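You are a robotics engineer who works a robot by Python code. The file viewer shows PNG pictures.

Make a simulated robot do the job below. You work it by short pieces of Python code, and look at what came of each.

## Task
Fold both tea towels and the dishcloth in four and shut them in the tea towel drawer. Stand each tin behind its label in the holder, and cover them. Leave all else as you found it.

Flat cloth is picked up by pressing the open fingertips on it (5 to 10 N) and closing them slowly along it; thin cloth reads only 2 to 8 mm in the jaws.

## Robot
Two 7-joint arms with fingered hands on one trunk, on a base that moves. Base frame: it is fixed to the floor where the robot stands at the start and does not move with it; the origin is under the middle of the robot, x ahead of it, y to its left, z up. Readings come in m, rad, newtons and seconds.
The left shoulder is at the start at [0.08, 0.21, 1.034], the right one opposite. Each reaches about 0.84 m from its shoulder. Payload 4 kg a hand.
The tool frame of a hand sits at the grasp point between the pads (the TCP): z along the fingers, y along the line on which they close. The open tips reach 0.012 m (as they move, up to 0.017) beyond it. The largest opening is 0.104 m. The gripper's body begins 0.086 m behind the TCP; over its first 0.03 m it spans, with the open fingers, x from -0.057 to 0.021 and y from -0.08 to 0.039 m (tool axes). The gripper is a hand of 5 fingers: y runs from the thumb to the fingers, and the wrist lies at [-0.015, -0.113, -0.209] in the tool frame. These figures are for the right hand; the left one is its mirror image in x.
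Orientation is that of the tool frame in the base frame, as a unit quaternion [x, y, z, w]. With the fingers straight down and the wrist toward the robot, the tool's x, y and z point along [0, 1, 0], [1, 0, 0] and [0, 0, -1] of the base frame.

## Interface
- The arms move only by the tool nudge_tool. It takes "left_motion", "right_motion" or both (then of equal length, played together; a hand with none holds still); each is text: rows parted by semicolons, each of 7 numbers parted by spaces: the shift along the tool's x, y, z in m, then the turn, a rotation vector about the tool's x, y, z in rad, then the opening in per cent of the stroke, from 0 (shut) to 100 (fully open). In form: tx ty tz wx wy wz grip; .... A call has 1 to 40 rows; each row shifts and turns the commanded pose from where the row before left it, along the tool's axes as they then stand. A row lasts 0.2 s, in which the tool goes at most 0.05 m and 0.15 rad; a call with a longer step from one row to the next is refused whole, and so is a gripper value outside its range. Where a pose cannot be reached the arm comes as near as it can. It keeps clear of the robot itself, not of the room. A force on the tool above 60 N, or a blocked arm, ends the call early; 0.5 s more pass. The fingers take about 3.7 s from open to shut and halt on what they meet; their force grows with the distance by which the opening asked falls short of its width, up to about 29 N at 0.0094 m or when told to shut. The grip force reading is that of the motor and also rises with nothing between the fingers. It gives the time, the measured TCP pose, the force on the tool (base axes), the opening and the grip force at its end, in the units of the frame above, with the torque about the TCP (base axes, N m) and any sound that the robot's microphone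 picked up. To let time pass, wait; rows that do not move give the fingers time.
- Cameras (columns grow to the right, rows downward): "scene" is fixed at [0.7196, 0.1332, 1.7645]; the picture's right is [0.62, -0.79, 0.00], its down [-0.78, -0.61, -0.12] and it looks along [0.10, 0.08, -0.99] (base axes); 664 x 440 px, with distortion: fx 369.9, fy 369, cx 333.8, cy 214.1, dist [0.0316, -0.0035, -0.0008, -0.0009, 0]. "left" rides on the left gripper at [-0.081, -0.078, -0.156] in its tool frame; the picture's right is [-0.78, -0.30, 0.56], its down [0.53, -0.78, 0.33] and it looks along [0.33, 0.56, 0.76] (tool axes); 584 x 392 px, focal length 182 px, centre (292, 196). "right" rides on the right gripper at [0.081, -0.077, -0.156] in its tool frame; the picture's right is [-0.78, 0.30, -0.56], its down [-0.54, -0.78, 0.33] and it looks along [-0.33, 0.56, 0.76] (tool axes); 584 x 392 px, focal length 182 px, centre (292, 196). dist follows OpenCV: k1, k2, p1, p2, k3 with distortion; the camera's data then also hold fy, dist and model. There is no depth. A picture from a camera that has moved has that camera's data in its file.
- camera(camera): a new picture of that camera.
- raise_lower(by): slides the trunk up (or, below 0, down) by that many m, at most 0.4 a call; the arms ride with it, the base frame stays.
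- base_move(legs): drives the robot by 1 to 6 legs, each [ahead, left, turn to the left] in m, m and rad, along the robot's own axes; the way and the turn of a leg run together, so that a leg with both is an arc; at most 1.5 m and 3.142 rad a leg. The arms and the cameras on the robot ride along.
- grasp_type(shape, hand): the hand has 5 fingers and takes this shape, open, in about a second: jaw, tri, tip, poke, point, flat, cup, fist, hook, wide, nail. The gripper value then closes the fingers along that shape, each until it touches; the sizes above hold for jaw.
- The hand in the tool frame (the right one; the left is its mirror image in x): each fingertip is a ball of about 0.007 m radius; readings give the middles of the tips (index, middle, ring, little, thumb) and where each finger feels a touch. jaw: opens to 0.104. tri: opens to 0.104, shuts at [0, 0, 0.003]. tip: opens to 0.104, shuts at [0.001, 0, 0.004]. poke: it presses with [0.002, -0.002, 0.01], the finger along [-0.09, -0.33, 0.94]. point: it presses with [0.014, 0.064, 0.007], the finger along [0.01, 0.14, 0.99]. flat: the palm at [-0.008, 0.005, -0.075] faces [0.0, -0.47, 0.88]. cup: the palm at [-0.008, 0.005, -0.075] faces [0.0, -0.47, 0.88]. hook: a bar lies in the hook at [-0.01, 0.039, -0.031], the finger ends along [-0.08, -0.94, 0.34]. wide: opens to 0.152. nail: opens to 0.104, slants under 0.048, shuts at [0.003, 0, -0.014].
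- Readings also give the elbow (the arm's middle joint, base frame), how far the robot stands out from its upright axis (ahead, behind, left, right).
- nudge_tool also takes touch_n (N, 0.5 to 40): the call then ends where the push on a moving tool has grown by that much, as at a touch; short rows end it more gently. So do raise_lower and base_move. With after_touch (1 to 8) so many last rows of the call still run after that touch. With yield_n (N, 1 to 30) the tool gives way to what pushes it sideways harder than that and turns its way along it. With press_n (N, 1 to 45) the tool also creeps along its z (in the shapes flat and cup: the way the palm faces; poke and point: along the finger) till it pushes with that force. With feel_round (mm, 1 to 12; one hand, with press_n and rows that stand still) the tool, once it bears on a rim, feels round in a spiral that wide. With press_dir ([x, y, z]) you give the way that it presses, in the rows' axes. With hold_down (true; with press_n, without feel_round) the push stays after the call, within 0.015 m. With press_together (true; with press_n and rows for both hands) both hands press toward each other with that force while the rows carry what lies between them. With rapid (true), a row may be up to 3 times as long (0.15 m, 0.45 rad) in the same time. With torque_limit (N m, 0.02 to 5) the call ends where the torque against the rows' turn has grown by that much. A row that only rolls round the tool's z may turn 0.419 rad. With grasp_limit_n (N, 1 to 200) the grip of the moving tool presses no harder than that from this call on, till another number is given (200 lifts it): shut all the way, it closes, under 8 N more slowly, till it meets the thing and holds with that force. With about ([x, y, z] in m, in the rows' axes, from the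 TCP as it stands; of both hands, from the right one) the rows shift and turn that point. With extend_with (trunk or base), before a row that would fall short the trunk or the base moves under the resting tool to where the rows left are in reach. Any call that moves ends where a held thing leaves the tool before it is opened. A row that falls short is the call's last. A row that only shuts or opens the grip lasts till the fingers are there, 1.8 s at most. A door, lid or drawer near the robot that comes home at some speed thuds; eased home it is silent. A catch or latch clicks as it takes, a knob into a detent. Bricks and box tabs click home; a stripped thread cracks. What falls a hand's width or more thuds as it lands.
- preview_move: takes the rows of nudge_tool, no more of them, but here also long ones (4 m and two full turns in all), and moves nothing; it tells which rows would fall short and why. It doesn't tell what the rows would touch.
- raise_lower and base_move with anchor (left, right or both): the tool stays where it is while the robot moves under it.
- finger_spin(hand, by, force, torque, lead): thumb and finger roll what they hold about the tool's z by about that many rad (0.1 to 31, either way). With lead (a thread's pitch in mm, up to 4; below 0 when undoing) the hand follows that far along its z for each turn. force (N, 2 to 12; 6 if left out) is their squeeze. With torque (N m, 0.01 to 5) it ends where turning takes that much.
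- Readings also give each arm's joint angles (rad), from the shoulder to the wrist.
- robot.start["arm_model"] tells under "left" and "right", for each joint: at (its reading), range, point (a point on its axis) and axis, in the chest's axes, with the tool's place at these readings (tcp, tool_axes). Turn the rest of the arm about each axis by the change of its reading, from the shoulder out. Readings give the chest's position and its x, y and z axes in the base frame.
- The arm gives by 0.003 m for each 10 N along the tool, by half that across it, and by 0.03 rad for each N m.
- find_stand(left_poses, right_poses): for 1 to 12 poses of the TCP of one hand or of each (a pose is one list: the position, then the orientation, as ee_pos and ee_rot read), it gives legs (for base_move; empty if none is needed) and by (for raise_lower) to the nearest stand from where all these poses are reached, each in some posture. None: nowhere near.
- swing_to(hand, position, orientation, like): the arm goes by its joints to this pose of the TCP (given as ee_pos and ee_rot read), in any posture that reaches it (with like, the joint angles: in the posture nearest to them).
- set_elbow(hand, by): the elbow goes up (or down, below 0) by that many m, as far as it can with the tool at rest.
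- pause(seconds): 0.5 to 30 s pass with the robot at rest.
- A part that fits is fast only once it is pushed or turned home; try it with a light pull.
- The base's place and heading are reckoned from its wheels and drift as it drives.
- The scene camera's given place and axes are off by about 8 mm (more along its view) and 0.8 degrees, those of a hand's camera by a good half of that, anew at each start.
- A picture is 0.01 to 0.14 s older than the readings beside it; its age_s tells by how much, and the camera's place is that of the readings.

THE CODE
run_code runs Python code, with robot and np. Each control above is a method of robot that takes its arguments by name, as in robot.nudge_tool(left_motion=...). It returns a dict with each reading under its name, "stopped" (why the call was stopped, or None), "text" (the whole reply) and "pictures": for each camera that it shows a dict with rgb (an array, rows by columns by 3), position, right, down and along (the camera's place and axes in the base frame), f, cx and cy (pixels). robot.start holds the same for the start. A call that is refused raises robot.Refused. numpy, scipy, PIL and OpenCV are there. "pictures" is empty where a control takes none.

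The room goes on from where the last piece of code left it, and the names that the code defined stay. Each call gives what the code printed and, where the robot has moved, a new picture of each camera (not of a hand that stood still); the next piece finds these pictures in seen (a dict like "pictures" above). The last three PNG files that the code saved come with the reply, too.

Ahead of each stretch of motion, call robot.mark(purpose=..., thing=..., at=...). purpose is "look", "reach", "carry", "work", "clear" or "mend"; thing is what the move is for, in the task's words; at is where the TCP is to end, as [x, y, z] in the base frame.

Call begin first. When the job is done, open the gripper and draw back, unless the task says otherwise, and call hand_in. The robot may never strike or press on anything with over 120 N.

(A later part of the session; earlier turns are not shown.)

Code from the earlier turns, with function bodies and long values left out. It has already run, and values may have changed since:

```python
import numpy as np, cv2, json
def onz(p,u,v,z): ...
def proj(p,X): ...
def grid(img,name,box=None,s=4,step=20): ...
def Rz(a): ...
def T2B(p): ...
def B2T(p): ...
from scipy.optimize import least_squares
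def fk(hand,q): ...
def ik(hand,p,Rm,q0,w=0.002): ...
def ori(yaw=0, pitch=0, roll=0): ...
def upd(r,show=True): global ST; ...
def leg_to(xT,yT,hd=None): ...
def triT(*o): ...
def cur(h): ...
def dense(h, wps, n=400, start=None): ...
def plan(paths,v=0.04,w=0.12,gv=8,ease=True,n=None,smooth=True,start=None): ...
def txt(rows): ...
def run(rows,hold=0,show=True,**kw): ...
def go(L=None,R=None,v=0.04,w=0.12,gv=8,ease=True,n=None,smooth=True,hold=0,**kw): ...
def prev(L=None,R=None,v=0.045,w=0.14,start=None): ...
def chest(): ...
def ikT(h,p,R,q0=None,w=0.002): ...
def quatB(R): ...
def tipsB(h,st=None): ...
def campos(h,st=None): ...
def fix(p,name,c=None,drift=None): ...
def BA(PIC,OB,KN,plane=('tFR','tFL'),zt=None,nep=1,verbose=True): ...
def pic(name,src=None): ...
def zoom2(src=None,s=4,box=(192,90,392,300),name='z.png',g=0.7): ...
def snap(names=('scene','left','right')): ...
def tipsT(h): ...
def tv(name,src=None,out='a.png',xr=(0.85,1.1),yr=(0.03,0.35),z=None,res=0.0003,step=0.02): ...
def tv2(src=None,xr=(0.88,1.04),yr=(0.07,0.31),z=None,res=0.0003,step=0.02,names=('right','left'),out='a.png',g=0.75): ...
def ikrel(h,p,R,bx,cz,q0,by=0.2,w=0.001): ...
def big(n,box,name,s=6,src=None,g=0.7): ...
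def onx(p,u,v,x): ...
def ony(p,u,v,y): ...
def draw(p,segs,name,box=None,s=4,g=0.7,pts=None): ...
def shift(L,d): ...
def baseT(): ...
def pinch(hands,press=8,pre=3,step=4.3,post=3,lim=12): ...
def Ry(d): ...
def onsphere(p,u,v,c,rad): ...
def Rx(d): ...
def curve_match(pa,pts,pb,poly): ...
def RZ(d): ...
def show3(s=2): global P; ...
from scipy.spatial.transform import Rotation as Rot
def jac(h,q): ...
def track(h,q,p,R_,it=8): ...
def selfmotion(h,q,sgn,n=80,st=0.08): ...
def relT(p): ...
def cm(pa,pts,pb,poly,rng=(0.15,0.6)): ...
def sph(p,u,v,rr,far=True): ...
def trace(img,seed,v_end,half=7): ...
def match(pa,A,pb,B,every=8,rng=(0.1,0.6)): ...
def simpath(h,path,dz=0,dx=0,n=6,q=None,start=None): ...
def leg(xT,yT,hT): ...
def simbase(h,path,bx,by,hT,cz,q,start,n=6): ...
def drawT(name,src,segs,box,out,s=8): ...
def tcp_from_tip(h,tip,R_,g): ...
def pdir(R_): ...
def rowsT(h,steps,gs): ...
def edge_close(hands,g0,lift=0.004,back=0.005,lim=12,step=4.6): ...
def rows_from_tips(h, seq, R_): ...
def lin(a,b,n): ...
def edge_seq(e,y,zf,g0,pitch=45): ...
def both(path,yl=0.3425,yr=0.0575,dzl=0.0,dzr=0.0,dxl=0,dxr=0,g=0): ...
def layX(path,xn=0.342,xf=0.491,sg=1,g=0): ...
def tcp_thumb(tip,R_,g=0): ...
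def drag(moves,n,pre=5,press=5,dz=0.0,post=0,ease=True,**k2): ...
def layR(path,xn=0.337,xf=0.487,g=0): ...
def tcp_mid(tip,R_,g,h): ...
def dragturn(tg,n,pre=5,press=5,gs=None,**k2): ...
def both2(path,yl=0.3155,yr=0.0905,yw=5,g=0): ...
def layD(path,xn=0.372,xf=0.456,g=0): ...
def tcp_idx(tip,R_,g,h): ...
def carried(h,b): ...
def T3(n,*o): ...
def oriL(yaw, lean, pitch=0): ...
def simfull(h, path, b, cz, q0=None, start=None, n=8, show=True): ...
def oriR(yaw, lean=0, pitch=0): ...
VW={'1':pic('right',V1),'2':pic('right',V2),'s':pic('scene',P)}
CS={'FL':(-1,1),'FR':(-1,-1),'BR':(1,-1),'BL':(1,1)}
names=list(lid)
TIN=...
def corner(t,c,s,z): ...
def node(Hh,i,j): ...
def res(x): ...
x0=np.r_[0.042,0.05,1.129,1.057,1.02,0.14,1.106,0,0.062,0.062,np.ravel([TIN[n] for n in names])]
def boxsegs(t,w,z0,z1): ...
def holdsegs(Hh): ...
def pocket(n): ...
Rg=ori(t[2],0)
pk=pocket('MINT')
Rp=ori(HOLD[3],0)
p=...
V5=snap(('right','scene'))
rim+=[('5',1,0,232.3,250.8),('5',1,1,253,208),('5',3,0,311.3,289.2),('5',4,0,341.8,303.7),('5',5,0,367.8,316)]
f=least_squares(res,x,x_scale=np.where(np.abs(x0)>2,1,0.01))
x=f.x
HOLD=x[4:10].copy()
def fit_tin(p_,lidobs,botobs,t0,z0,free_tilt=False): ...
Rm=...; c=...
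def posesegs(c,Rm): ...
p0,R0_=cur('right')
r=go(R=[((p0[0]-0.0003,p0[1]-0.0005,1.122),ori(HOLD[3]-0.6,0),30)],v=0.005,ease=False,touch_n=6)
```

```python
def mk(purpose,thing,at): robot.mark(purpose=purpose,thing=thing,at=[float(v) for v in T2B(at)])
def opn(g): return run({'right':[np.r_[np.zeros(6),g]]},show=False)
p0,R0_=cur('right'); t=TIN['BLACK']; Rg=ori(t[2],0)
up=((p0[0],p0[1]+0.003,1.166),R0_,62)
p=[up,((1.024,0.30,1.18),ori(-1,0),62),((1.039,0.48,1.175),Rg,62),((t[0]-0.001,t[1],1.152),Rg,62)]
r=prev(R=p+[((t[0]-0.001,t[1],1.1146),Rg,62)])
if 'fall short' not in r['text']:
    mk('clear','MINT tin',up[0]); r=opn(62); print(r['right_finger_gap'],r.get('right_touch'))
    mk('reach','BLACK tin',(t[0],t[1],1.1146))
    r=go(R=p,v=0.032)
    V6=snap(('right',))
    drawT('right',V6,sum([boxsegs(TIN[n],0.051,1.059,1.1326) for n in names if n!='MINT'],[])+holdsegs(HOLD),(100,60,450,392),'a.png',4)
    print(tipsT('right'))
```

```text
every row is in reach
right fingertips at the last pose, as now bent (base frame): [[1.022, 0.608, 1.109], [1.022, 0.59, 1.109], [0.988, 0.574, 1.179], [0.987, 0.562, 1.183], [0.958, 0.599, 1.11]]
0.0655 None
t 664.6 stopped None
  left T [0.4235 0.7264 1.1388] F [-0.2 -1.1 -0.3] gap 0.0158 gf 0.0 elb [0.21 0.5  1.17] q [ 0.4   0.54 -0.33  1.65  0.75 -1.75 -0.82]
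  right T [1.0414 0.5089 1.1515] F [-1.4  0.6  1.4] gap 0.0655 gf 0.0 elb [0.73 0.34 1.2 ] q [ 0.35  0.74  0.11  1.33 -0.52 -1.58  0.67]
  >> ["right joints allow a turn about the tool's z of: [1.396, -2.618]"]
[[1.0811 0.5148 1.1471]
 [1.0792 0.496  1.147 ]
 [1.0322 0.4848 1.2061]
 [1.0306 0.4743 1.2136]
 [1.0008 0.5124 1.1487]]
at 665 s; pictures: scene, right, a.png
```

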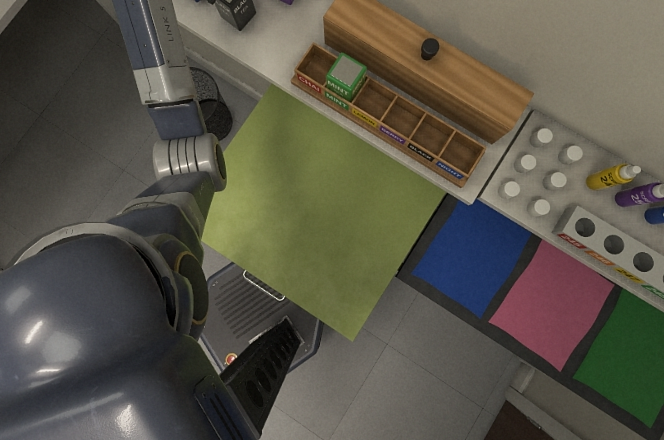

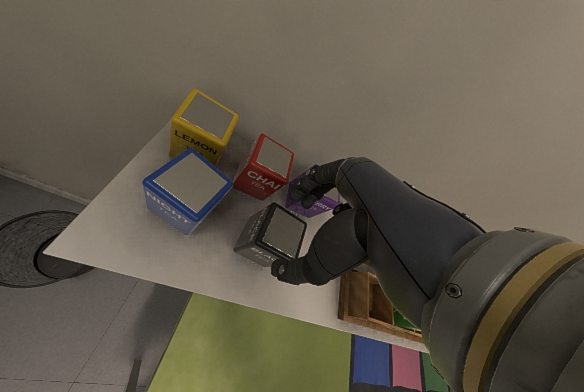

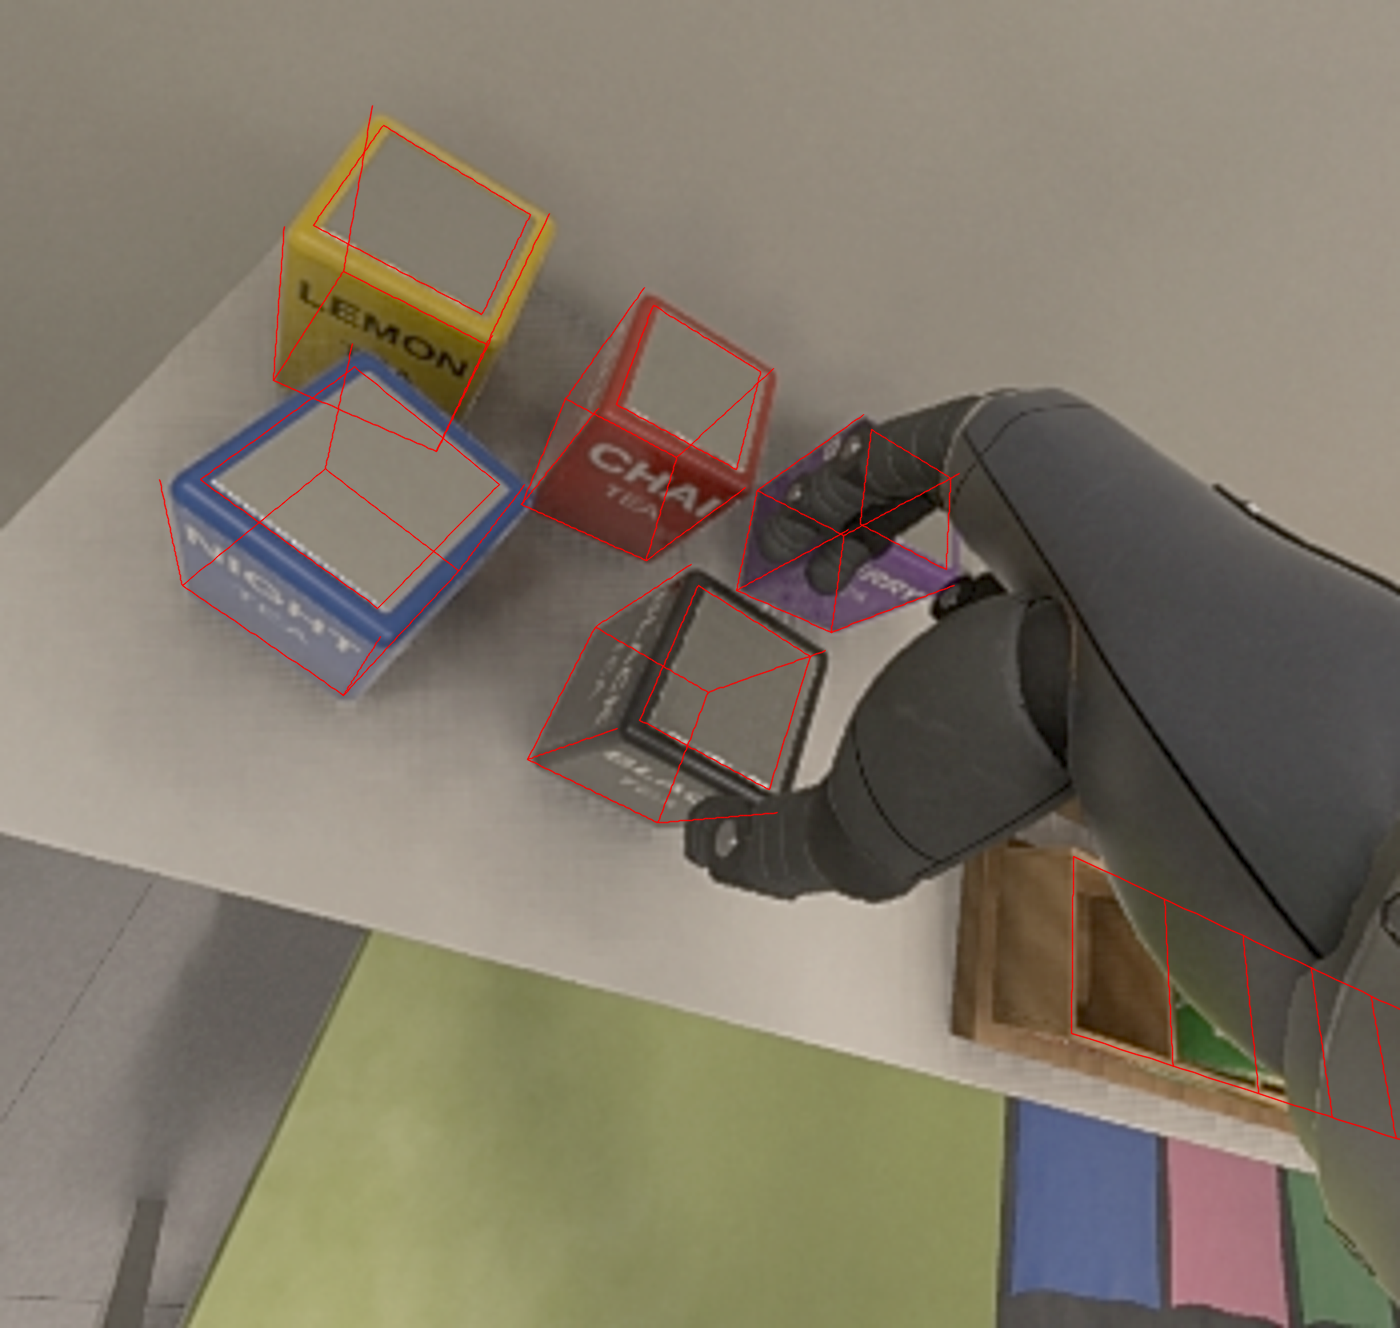

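```python
def shut(): 
    r=run({'right':[np.r_[np.zeros(6),30]]},hold=1,grasp_limit_n=12,show=False)
    print('gap',r['right_finger_gap'],'gf',r['right_finger_force'],r.get('right_touch')); return r
def held_ok(r):
    tc=r.get('right_touch')
    return tc is not None and tc[0] is not None and tc[1] is not None and tc[4] is not None and 0.044<r['right_finger_gap']<0.054
r=go(R=[((t[0]-0.0005,t[1]-0.001,1.1146),Rg,62)],v=0.016)
r=shut()
if held_ok(r):
    pk=pocket('BLACK'); Rp=ori(HOLD[3]-0.5,0)
    mk('carry','BLACK tin',(pk[0],pk[1],1.129))
    p=[((1.038,0.503,1.165),Rg,30),((1.03,0.42,1.212),ori(-3,0),30),((1.022,0.30,1.224),ori(-2,0),30),((1.019,0.165,1.222),Rp,30),((pk[0]+0.0012,pk[1]+0.015,1.2),Rp,30),((pk[0]+0.0012,pk[1],1.176),Rp,30)]
    r=prev(R=p)
    if 'fall short' not in r['text']:
        r=go(R=p,v=0.034); print(r.get('right_touch'))
        V7=snap(('right','scene'))
        big('right',(155,150,405,335),'a.png',6,V7,0.5)
```

```text
t 665.7 stopped None
  left T [0.4235 0.7266 1.1388] F [-0.3 -1.2 -0.2] gap 0.0158 gf 0.0 elb [0.21 0.5  1.17] q [ 0.4   0.54 -0.33  1.65  0.75 -1.75 -0.82]
  right T [1.0414 0.5077 1.1146] F [-1.1  0.1  1.4] gap 0.0655 gf 0.0 elb [0.72 0.33 1.19] q [ 0.35  0.68  0.12  1.3  -0.52 -1.49  0.72]
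  >> ["right joints allow a turn about the tool's z of: [1.396, -2.443]"]
gap 0.0477 gf 12.0 [[0.0077, 0.0265, 0.0042], [-0.0087, 0.0261, 0.0035], None, None, [0.0003, -0.0283, 0.0034]]
every row is in reach
right fingertips at the last pose, as now bent (base frame): [[1.039, 0.149, 1.171], [1.039, 0.132, 1.171], [1.004, 0.113, 1.237], [1.005, 0.102, 1.243], [0.976, 0.136, 1.172]]
t 671.2 stopped None
  left T [0.4241 0.7263 1.1389] F [-0.5  0.   0.6] gap 0.0158 gf 0.0 elb [0.21 0.5  1.17] q [ 0.4   0.54 -0.33  1.64  0.75 -1.75 -0.82]
  right T [1.0174 0.0493 1.175 ] F [-1.8  1.8  0. ] gap 0.0475 gf 12.3 elb [0.76 0.2  1.18] q [ 1.25  0.6   0.56  1.78  0.06 -1.76 -0.61]
  >> ["right joints allow a turn about the tool's z of: [3.665, -1.047]"]
[[0.0086, 0.0261, 0.0042], [-0.0103, 0.0261, 0.0037], None, None, [0.0014, -0.0282, 0.0031]]
at 671 s; pictures: scene, right, a.png
```

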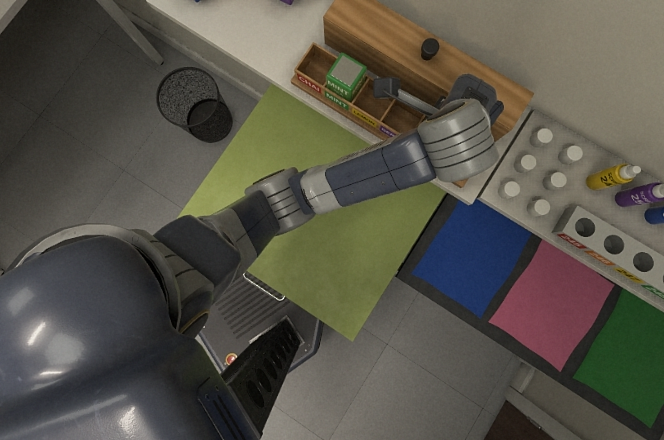

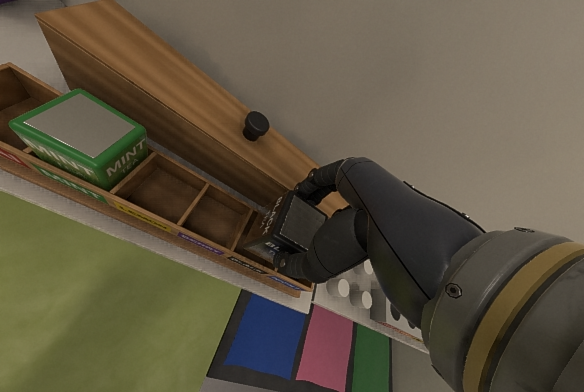

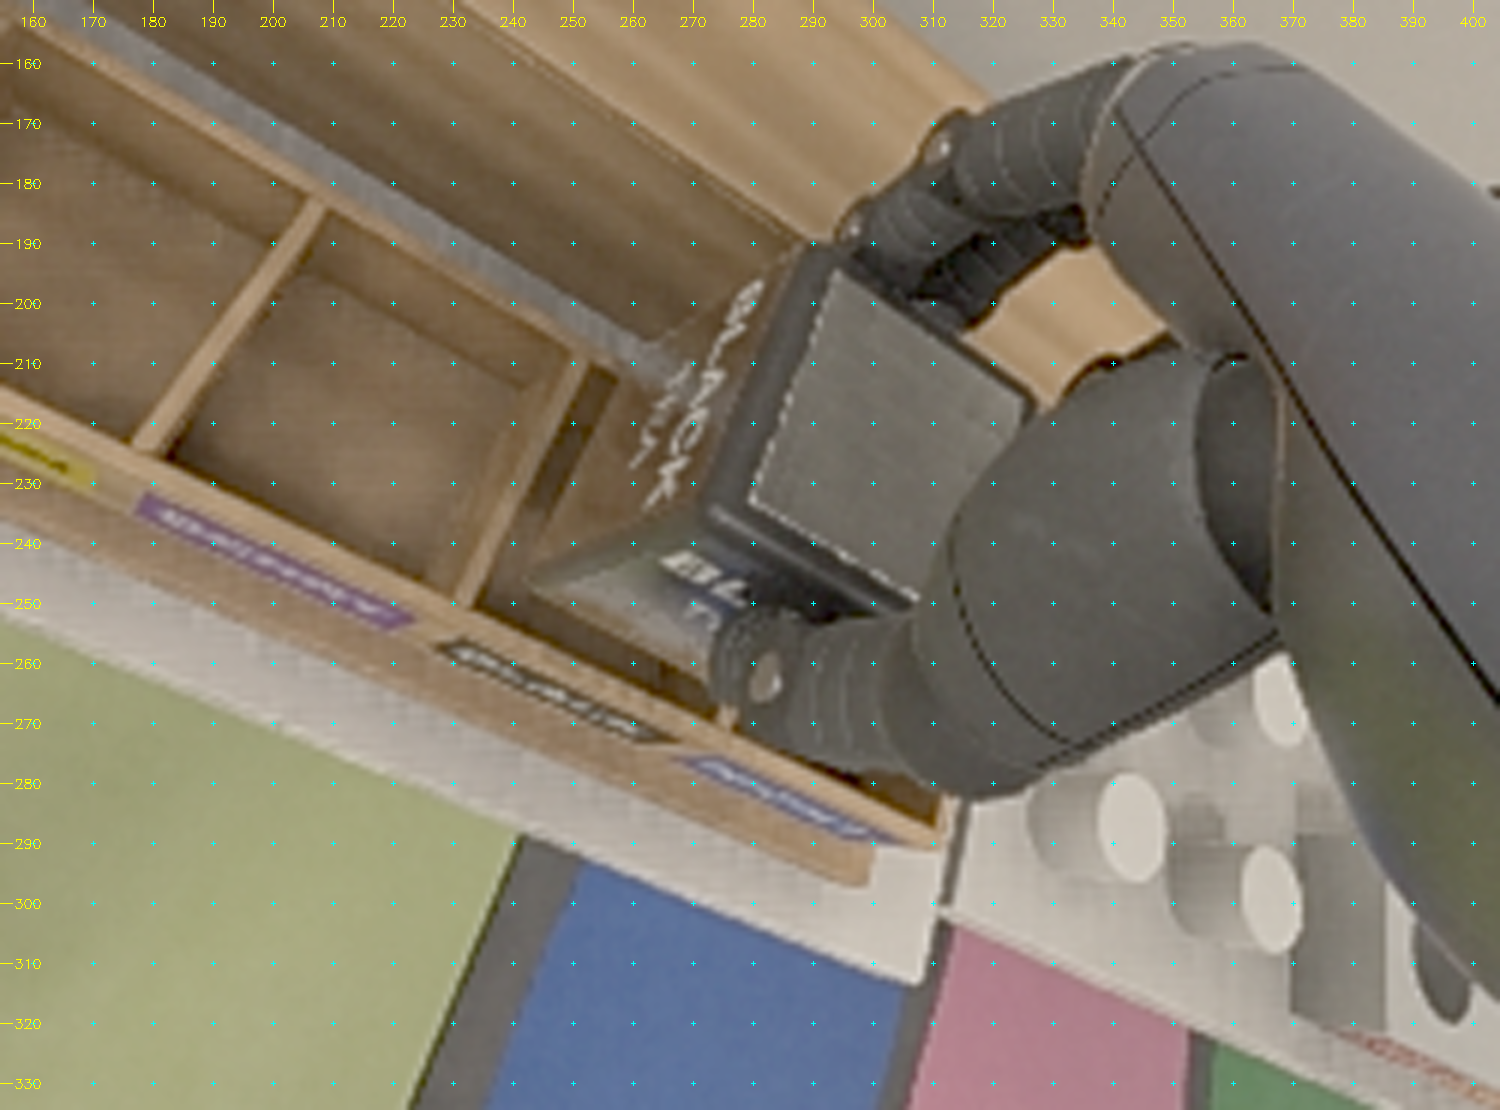

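```python
VW['7']=pic('right',V7)
new=[('7',3,0,177.5,225.5),('7',3,1,208,182.2),('7',4,0,231,251.7),('7',4,1,252.3,208.3),('7',5,0,274.8,272.6),('7',6,0,310.8,289.6)]
def local_offset(obs):
    d=np.array([B2T(onz(VW[v],u,vv,HOLD[2]))-node(HOLD,i,j) for v,i,j,u,vv in obs]); print('rim offsets mm',np.round(d[:,:2]*1000,1).tolist()); return d.mean(0)
off=local_offset(new); rim+=new
c,Rm,b=fit_tin(VW['7'],[('BL',293.7,194.3),('FL',279.2,233),('BR',325.3,216)],[('FL',241.6,247),('BL',259.5,209.5)],(1.016,0.05,0),1.175+0.018)
print('pocket',pocket('BLACK')+off,'delta',pocket('BLACK')+off-b)
drawT('right',V7,posesegs(c,Rm)+holdsegs(HOLD),(155,150,405,335),'a.png',6)
```

```text
rim offsets mm [[0.1, -0.0], [-0.7, 0.9], [-0.8, -0.4], [-0.7, -0.1], [-1.0, -0.4], [-1.0, 0.5]]
top [1.0178 0.0486 1.1948] yaw,rx,ry [-0.8415  0.0102  0.153 ] bottom [1.0176 0.0486 1.1212] res [-0.   0.4  0.2 -0.1 -0.9  0.1  0.4 -0.4  0.2  0.1  0.9  0.   0.1]
pocket [1.0151 0.0499 1.1094] delta [-0.0025  0.0013 -0.0118]
at 671 s; pictures: a.png
```

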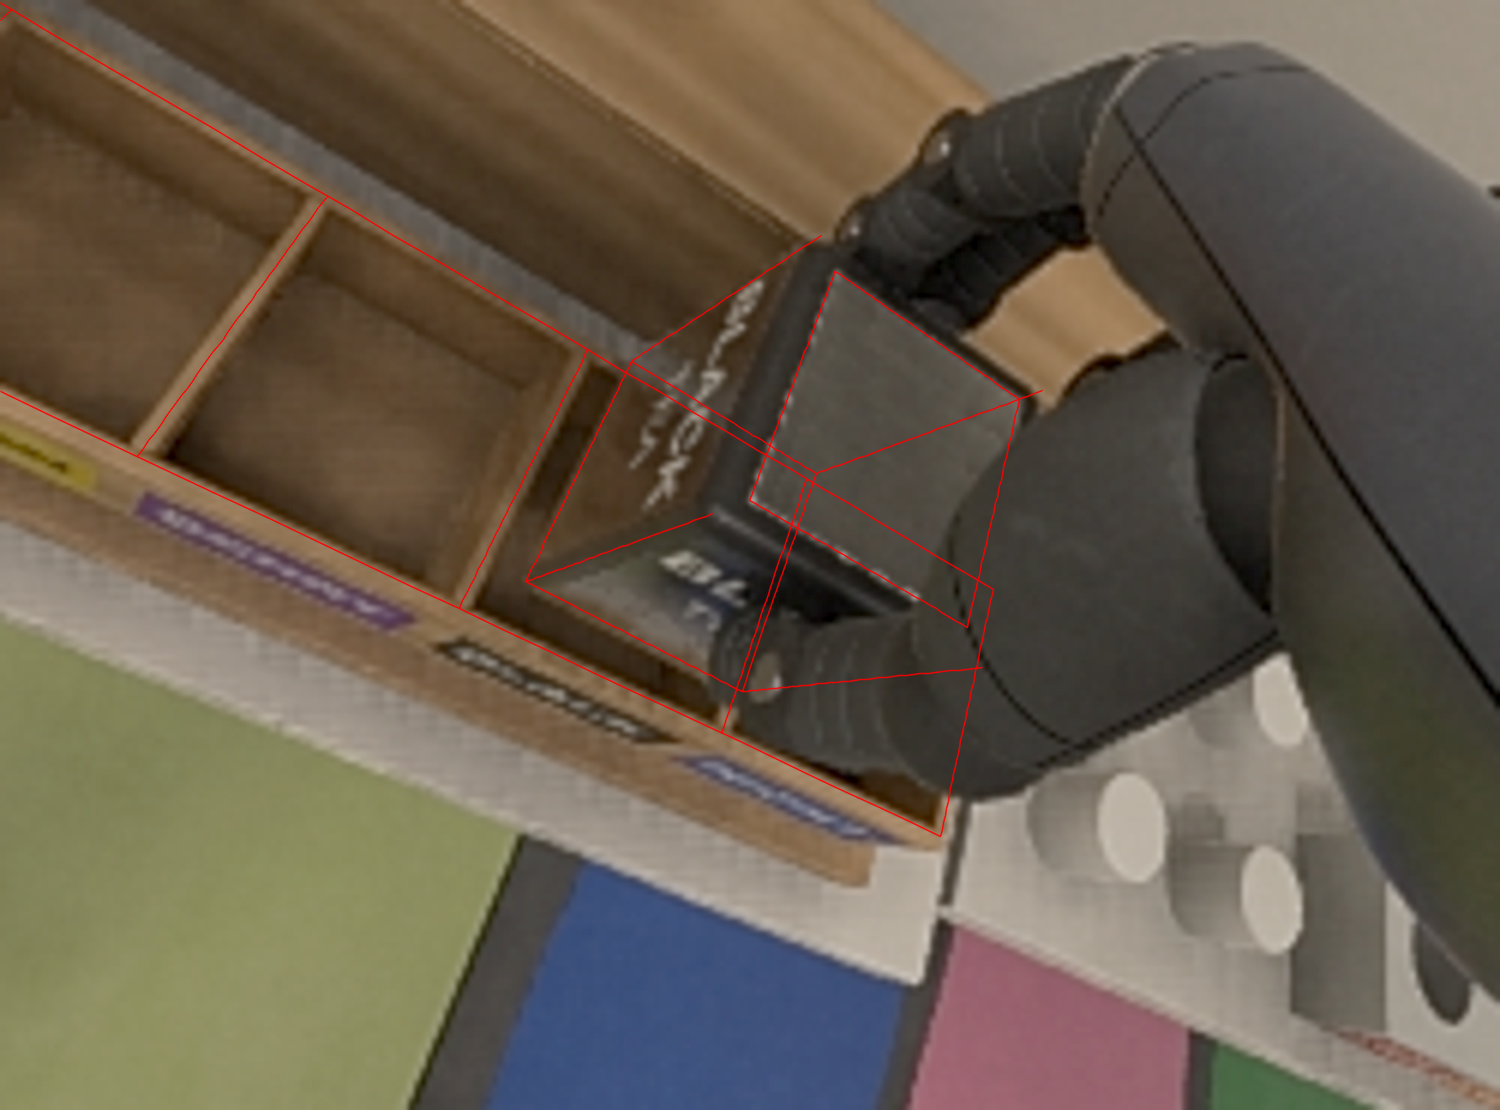

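```python
def insert(d,Rn=None,zend=1.122):
    p0,R0_=cur('right'); Rn=R0_ if Rn is None else Rn
    a=(p0[0]+d[0],p0[1]+d[1],p0[2]-0.006); e=(a[0],a[1],zend)
    r=go(R=[(a,Rn,30),(e,Rn,30)],v=0.005,ease=False,touch_n=6,smooth=False); return r
r=insert((-0.003,0.001),RZ(0.4)@cur('right')[1])
p0,R0_=cur('right')
if r['stopped'] and p0[2]<1.1315:
    t=TIN['NIGHT']; Rg=oriR(t[2]+90,0)
    up=((p0[0],p0[1]+0.003,1.166),R0_,62)
    p=[up,((1.016,0.13,1.188),ori(6,0),64),((1.022,0.36,1.19),ori(42,0),66),((1.044,0.58,1.178),ori(73,0),66),((t[0],t[1]-0.001,1.152),Rg,66)]
    r=prev(R=p+[((t[0],t[1],1.1146),Rg,66)])
    if 'fall short' not in r['text']:
        mk('clear','BLACK tin',up[0]); r=opn(62); print(r['right_finger_gap'],r.get('right_touch'))
        mk('reach','NIGHT tin',(t[0],t[1],1.1146))
        r=go(R=p,v=0.036)
        V8=snap(('right',))
        drawT('right',V8,sum([boxsegs(TIN[n],0.051,1.059,1.1326) for n in names if n not in('MINT','BLACK')],[]),(150,100,450,392),'a.png',4)
        print(tipsT('right'))
```

```text
t 674.1 stopped stopped in row 11 (right hand): the force on the tool changed by as much as was asked; the commanded pose now lies on the row's line, as far along as the tool got
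  left T [0.4241 0.7263 1.1388] F [-1.1  0.5  1.3] gap 0.0158 gf 0.0 elb [0.21 0.5  1.17] q [ 0.4   0.54 -0.33  1.64  0.75 -1.75 -0.82]
  right T [1.0149 0.0501 1.1281] F [-1.4  1.5  1.7] gap 0.0477 gf 11.8 elb [0.73 0.21 1.16] q [ 1.22  0.48  0.59  1.75  0.12 -1.63 -0.62]
  >> ["right joints allow a turn about the tool's z of: [3.665, -1.222]", "stopped in row 11 (right hand): the force on the tool changed by as much as was asked; the commanded pose now lies on the row's line, as far along as the tool got"]
every row is in reach
right fingertips at the last pose, as now bent (base frame): [[0.987, 0.735, 1.113], [1.005, 0.732, 1.113], [1.015, 0.696, 1.182], [1.027, 0.692, 1.187], [0.986, 0.671, 1.113]]
0.064 None
t 679.9 stopped None
  left T [0.4237 0.7263 1.1389] F [-1.6 -0.8  0.7] gap 0.0158 gf 0.0 elb [0.21 0.5  1.17] q [ 0.4   0.54 -0.33  1.65  0.75 -1.75 -0.82]
  right T [1.0494 0.6122 1.1525] F [-2.6  0.5  1.7] gap 0.0673 gf 0.1 elb [0.79 0.35 1.26] q [ 0.52  1.    0.13  0.87  0.34 -1.39 -0.75]
  >> ["right joints allow a turn about the tool's z of: [2.094, -0.524]"]
[[1.0502 0.6544 1.148 ]
 [1.0673 0.65   1.1478]
 [1.0723 0.5997 1.2077]
 [1.0826 0.5959 1.2145]
 [1.0384 0.5705 1.1494]]
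at 680 s; pictures: scene, right, a.png
```

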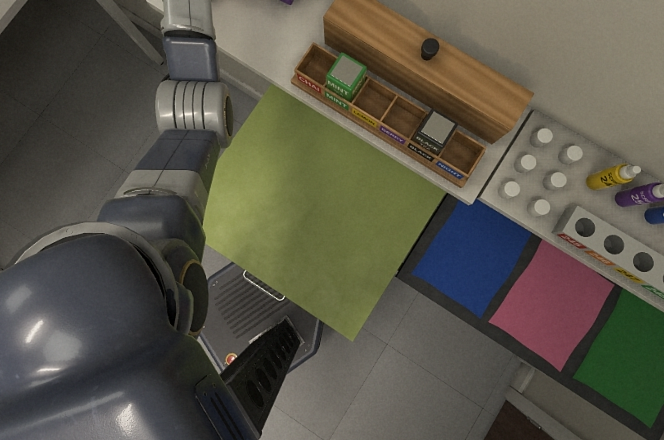

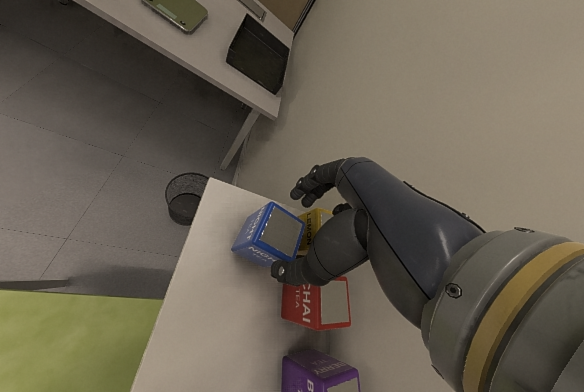

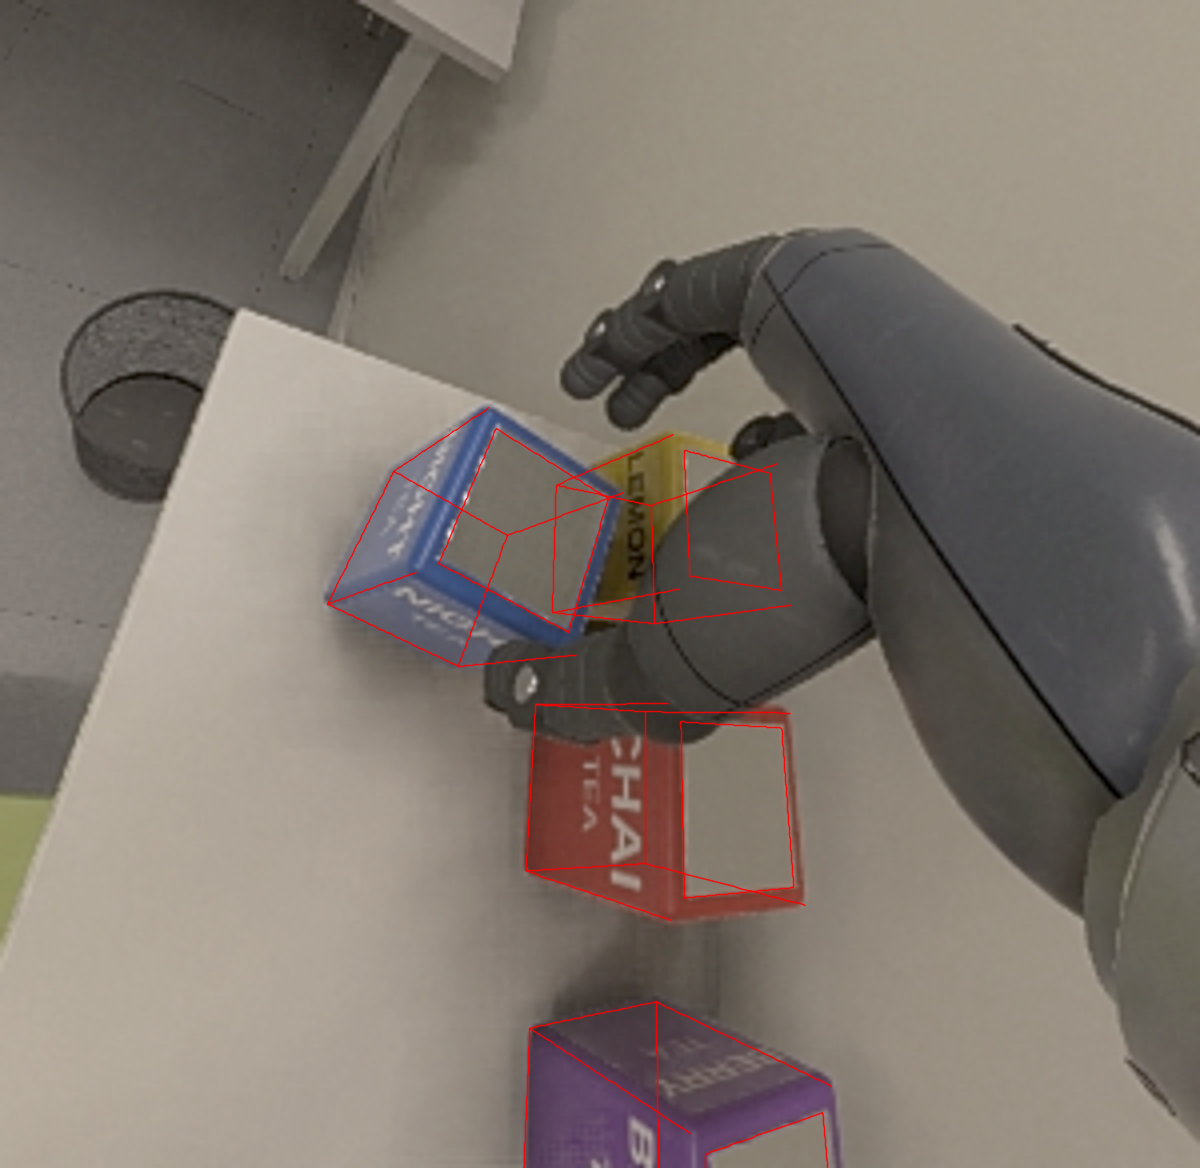

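```python
r=go(R=[((t[0]+0.0002,t[1]+0.0005,1.1146),Rg,66)],v=0.016)
r=shut()
if held_ok(r):
    pk=pocket('NIGHT')+off; Rp=ori(HOLD[3],0)
    mk('carry','NIGHT tin',(pk[0],pk[1],1.129))
    p=[((1.042,0.605,1.16),ori(74,0),30),((1.028,0.47,1.21),ori(55,0),30),((1.02,0.28,1.224),ori(28,0),30),((1.017,0.07,1.224),ori(3,0),30),((pk[0]+0.0002,pk[1]+0.002,1.216),Rp,30),((pk[0]+0.0002,pk[1],1.176),Rp,30)]
    r=prev(R=p)
    if 'fall short' not in r['text']:
        r=go(R=p,v=0.036); print(r.get('right_touch'))
        V9=snap(('right','scene'))
        big('right',(155,150,405,335),'a.png',6,V9,0.55)
```

```text
t 680.9 stopped None
  left T [0.4237 0.7265 1.1389] F [-1.6 -0.6  0.7] gap 0.0158 gf 0.1 elb [0.21 0.5  1.17] q [ 0.4   0.54 -0.33  1.65  0.75 -1.75 -0.82]
  right T [1.0492 0.6137 1.1144] F [-2.1  0.7  2.3] gap 0.0673 gf 0.1 elb [0.79 0.34 1.25] q [ 0.52  0.96  0.13  0.82  0.34 -1.3  -0.79]
  >> ["right joints allow a turn about the tool's z of: [1.92, -0.524]"]
gap 0.0479 gf 11.8 [[0.0081, 0.0263, 0.003], [-0.0097, 0.0255, 0.0039], None, None, [0.0001, -0.028, 0.0029]]
every row is in reach
right fingertips at the last pose, as now bent (base frame): [[1.046, 0.088, 1.172], [1.047, 0.071, 1.172], [1.011, 0.052, 1.238], [1.012, 0.041, 1.243], [0.983, 0.075, 1.172]]
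t 687.3 stopped None
  left T [0.4241 0.7261 1.1391] F [-1.  -0.5  1.4] gap 0.0158 gf 0.0 elb [0.21 0.5  1.17] q [ 0.4   0.54 -0.33  1.64  0.75 -1.75 -0.82]
  right T [ 1.0193 -0.0131  1.1754] F [-2.2  0.1  0.8] gap 0.0475 gf 12.3 elb [0.78 0.17 1.19] q [ 1.42  0.7   0.56  1.63  0.1  -1.77 -0.75]
  >> ["right joints allow a turn about the tool's z of: [3.491, -0.873]"]
[[0.0094, 0.0256, 0.0035], [-0.0086, 0.0259, 0.0038], None, None, [-0.0003, -0.0279, 0.0027]]
at 687 s; pictures: scene, right, a.png
```

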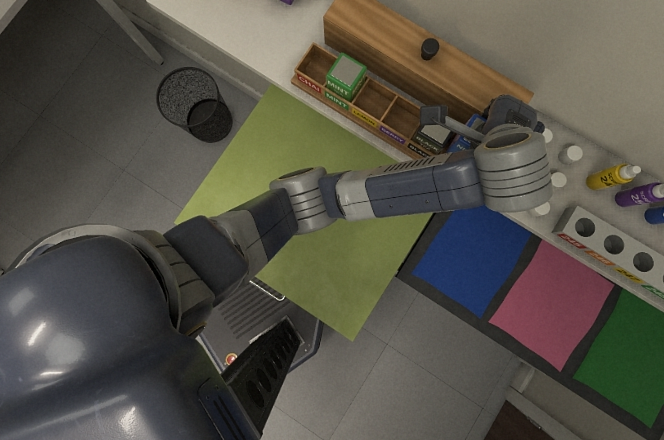

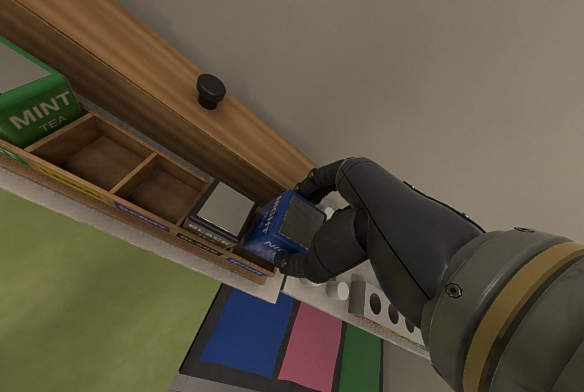

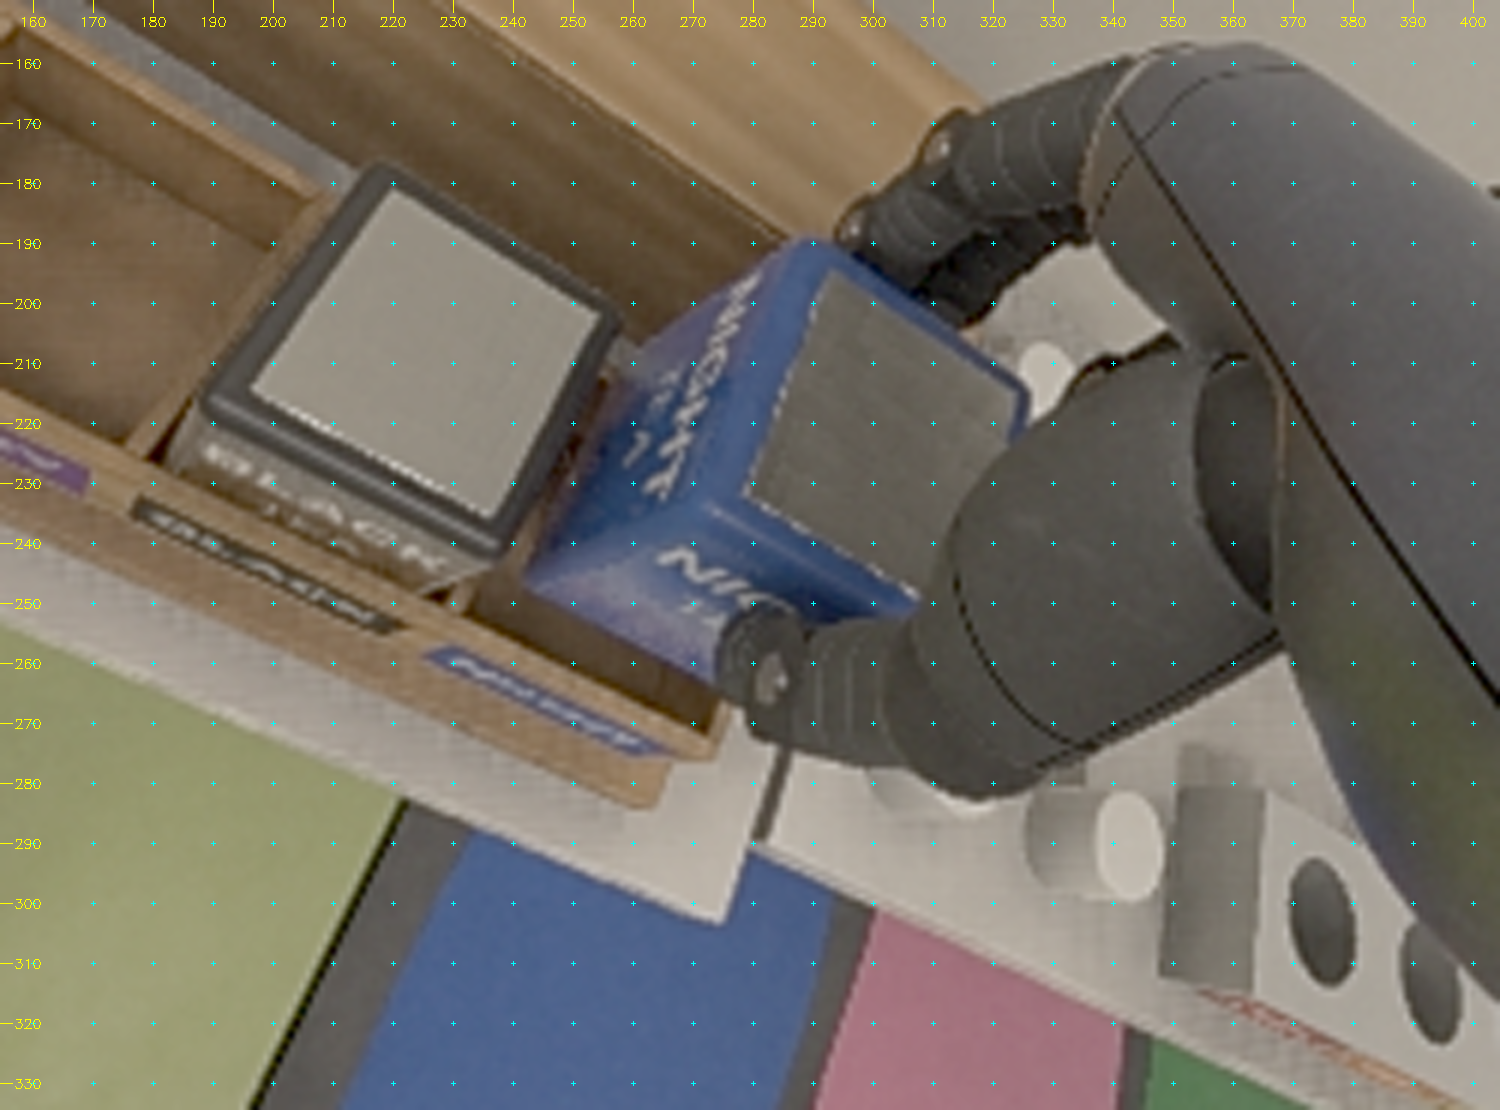

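```python
VW['9']=pic('right',V9)
new=[('9',4,0,176,226),('9',5,0,229.5,252.5),('9',6,0,272.7,273.6)]
off9=local_offset(new); rim+=new
c,Rm,b=fit_tin(VW['9'],[('BL',293,194),('FL',278.3,232),('BR',324.2,215)],[('FL',241.2,246.3),('BL',259.3,208.6)],(1.016,-0.012,0),1.175+0.018)
print('pocket',pocket('NIGHT')+off9,'delta',pocket('NIGHT')+off9-b)
fit_tin(VW['9'],[('BL',220.7,180.7),('FL',196,214),('FR',235.6,236),('BR',254.6,202)],[],(1.015,0.05,0),1.147); print(pocket('BLACK')+off9)
drawT('right',V9,posesegs(c,Rm)+holdsegs(HOLD),(155,150,405,335),'a.png',6)
```

```text
rim offsets mm [[-0.4, 0.2], [-0.6, 0.1], [-0.5, 1.2]]
top [ 1.0204 -0.0129  1.1943] yaw,rx,ry [ 0.2562 -0.0085 -0.0009] bottom [ 1.0204 -0.0129  1.1207] res [-0.2  0.   0.3 -0.  -0.6  0.2  0.4 -0.5  0.   0.3  0.6 -0.  -0. ]
pocket [ 1.0151 -0.0118  1.1094] delta [-0.0053  0.0011 -0.0113]
top [1.015  0.0499 1.1475] yaw,rx,ry [-1.1709 -0.3344 -1.3046] bottom [1.0167 0.0494 1.0739] res [-0.1  0.1  0.1 -0.1  0.2 -0.2 -0.3  0.4  0.2 -0.1 -0.4]
[1.0153 0.0503 1.1094]
at 687 s; pictures: a.png
```

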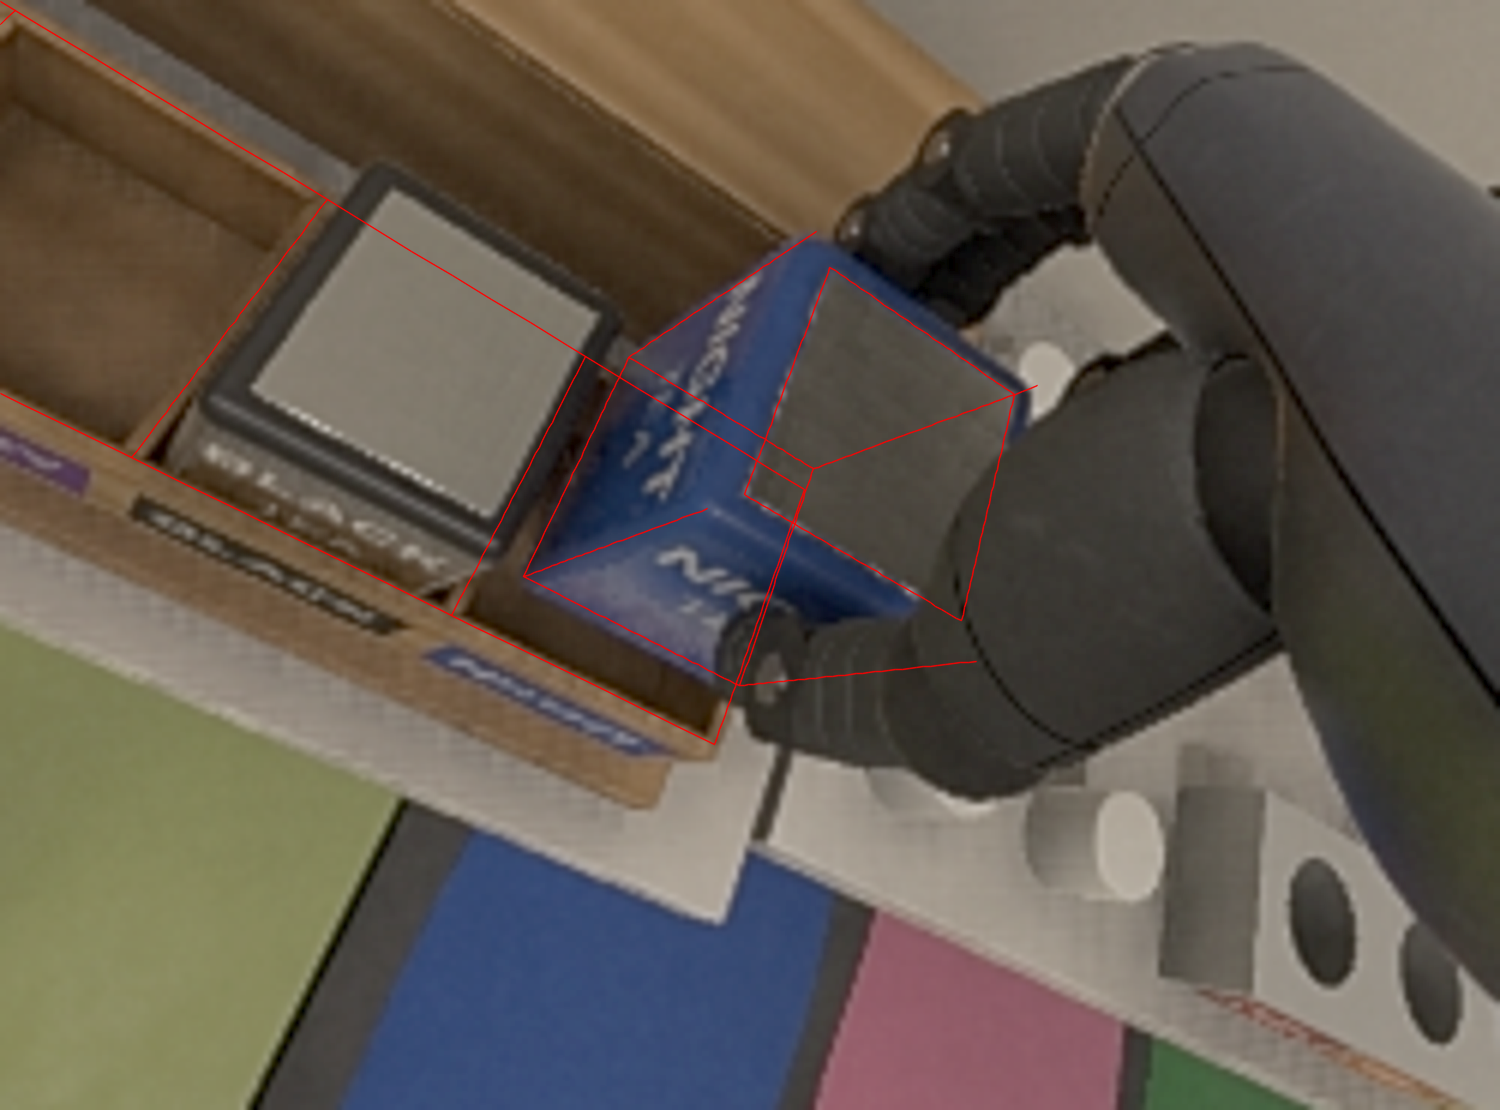

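```python
r=insert((-0.0055,0.001),RZ(-0.4)@cur('right')[1])
p0,R0_=cur('right')
if r['stopped'] and p0[2]<1.1315:
    t=TIN['BERRY']; Rg=oriR(t[2]+90,22)
    up=((p0[0],p0[1]+0.002,1.166),R0_,62)
    p=[up,((1.016,0.07,1.188),oriR(8,2),63),((1.035,0.28,1.195),oriR(55,14),64),((1.105,0.43,1.18),oriR(88,21),64),((t[0]-0.002,t[1]-0.001,1.156),Rg,64)]
    r=prev(R=p+[((t[0],t[1],1.1146),Rg,64)])
    if 'fall short' not in r['text']:
        mk('clear','NIGHT tin',up[0]); r=opn(62); print(r['right_finger_gap'],r.get('right_touch'))
        mk('reach','BERRY tin',(t[0],t[1],1.1146))
        r=go(R=p,v=0.036)
        V10=snap(('right',))
        drawT('right',V10,sum([boxsegs(TIN[n],0.051,1.059,1.1326) for n in ('BERRY','CHAI','LEMON')],[]),(150,80,450,372),'a.png',4)
        print(tipsT('right'))
```

```text
t 690.4 stopped stopped in row 12 (right hand): the force on the tool changed by as much as was asked; the commanded pose now lies on the row's line, as far along as the tool got
  left T [0.4241 0.7262 1.1387] F [-0.9 -2.   1.7] gap 0.0158 gf 0.0 elb [0.21 0.5  1.17] q [ 0.4   0.54 -0.33  1.64  0.75 -1.75 -0.82]
  right T [ 1.0135 -0.0116  1.1286] F [-1.1  1.8  1.4] gap 0.0479 gf 11.7 elb [0.75 0.18 1.18] q [ 1.4   0.58  0.6   1.62  0.14 -1.64 -0.77]
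  >> ["right joints allow a turn about the tool's z of: [3.665, -1.047]", "stopped in row 12 (right hand): the force on the tool changed by as much as was asked; the commanded pose now lies on the row's line, as far along as the tool got"]
every row is in reach
right fingertips at the last pose, as now bent (base frame): [[1.082, 0.587, 1.108], [1.099, 0.589, 1.115], [1.094, 0.553, 1.186], [1.102, 0.553, 1.195], [1.1, 0.525, 1.112]]
0.0645 None
t 696.4 stopped None
  left T [0.4238 0.7261 1.139 ] F [-0.8 -2.1  0.8] gap 0.0158 gf 0.0 elb [0.21 0.5  1.17] q [ 0.4   0.54 -0.33  1.65  0.75 -1.75 -0.82]
  right T [1.1366 0.4573 1.156 ] F [-2.3  0.3 -0.2] gap 0.0654 gf 0.1 elb [0.81 0.27 1.23] q [ 0.84  0.9   0.1   1.04  0.5  -1.47 -1.46]
  >> ["right joints allow a turn about the tool's z of: [3.491, -1.047]"]
[[1.1266 0.4959 1.1494]
 [1.1439 0.498  1.1547]
 [1.1402 0.4505 1.2171]
 [1.1478 0.4503 1.2269]
 [1.1404 0.4166 1.1529]]
at 696 s; pictures: scene, right, a.png
```

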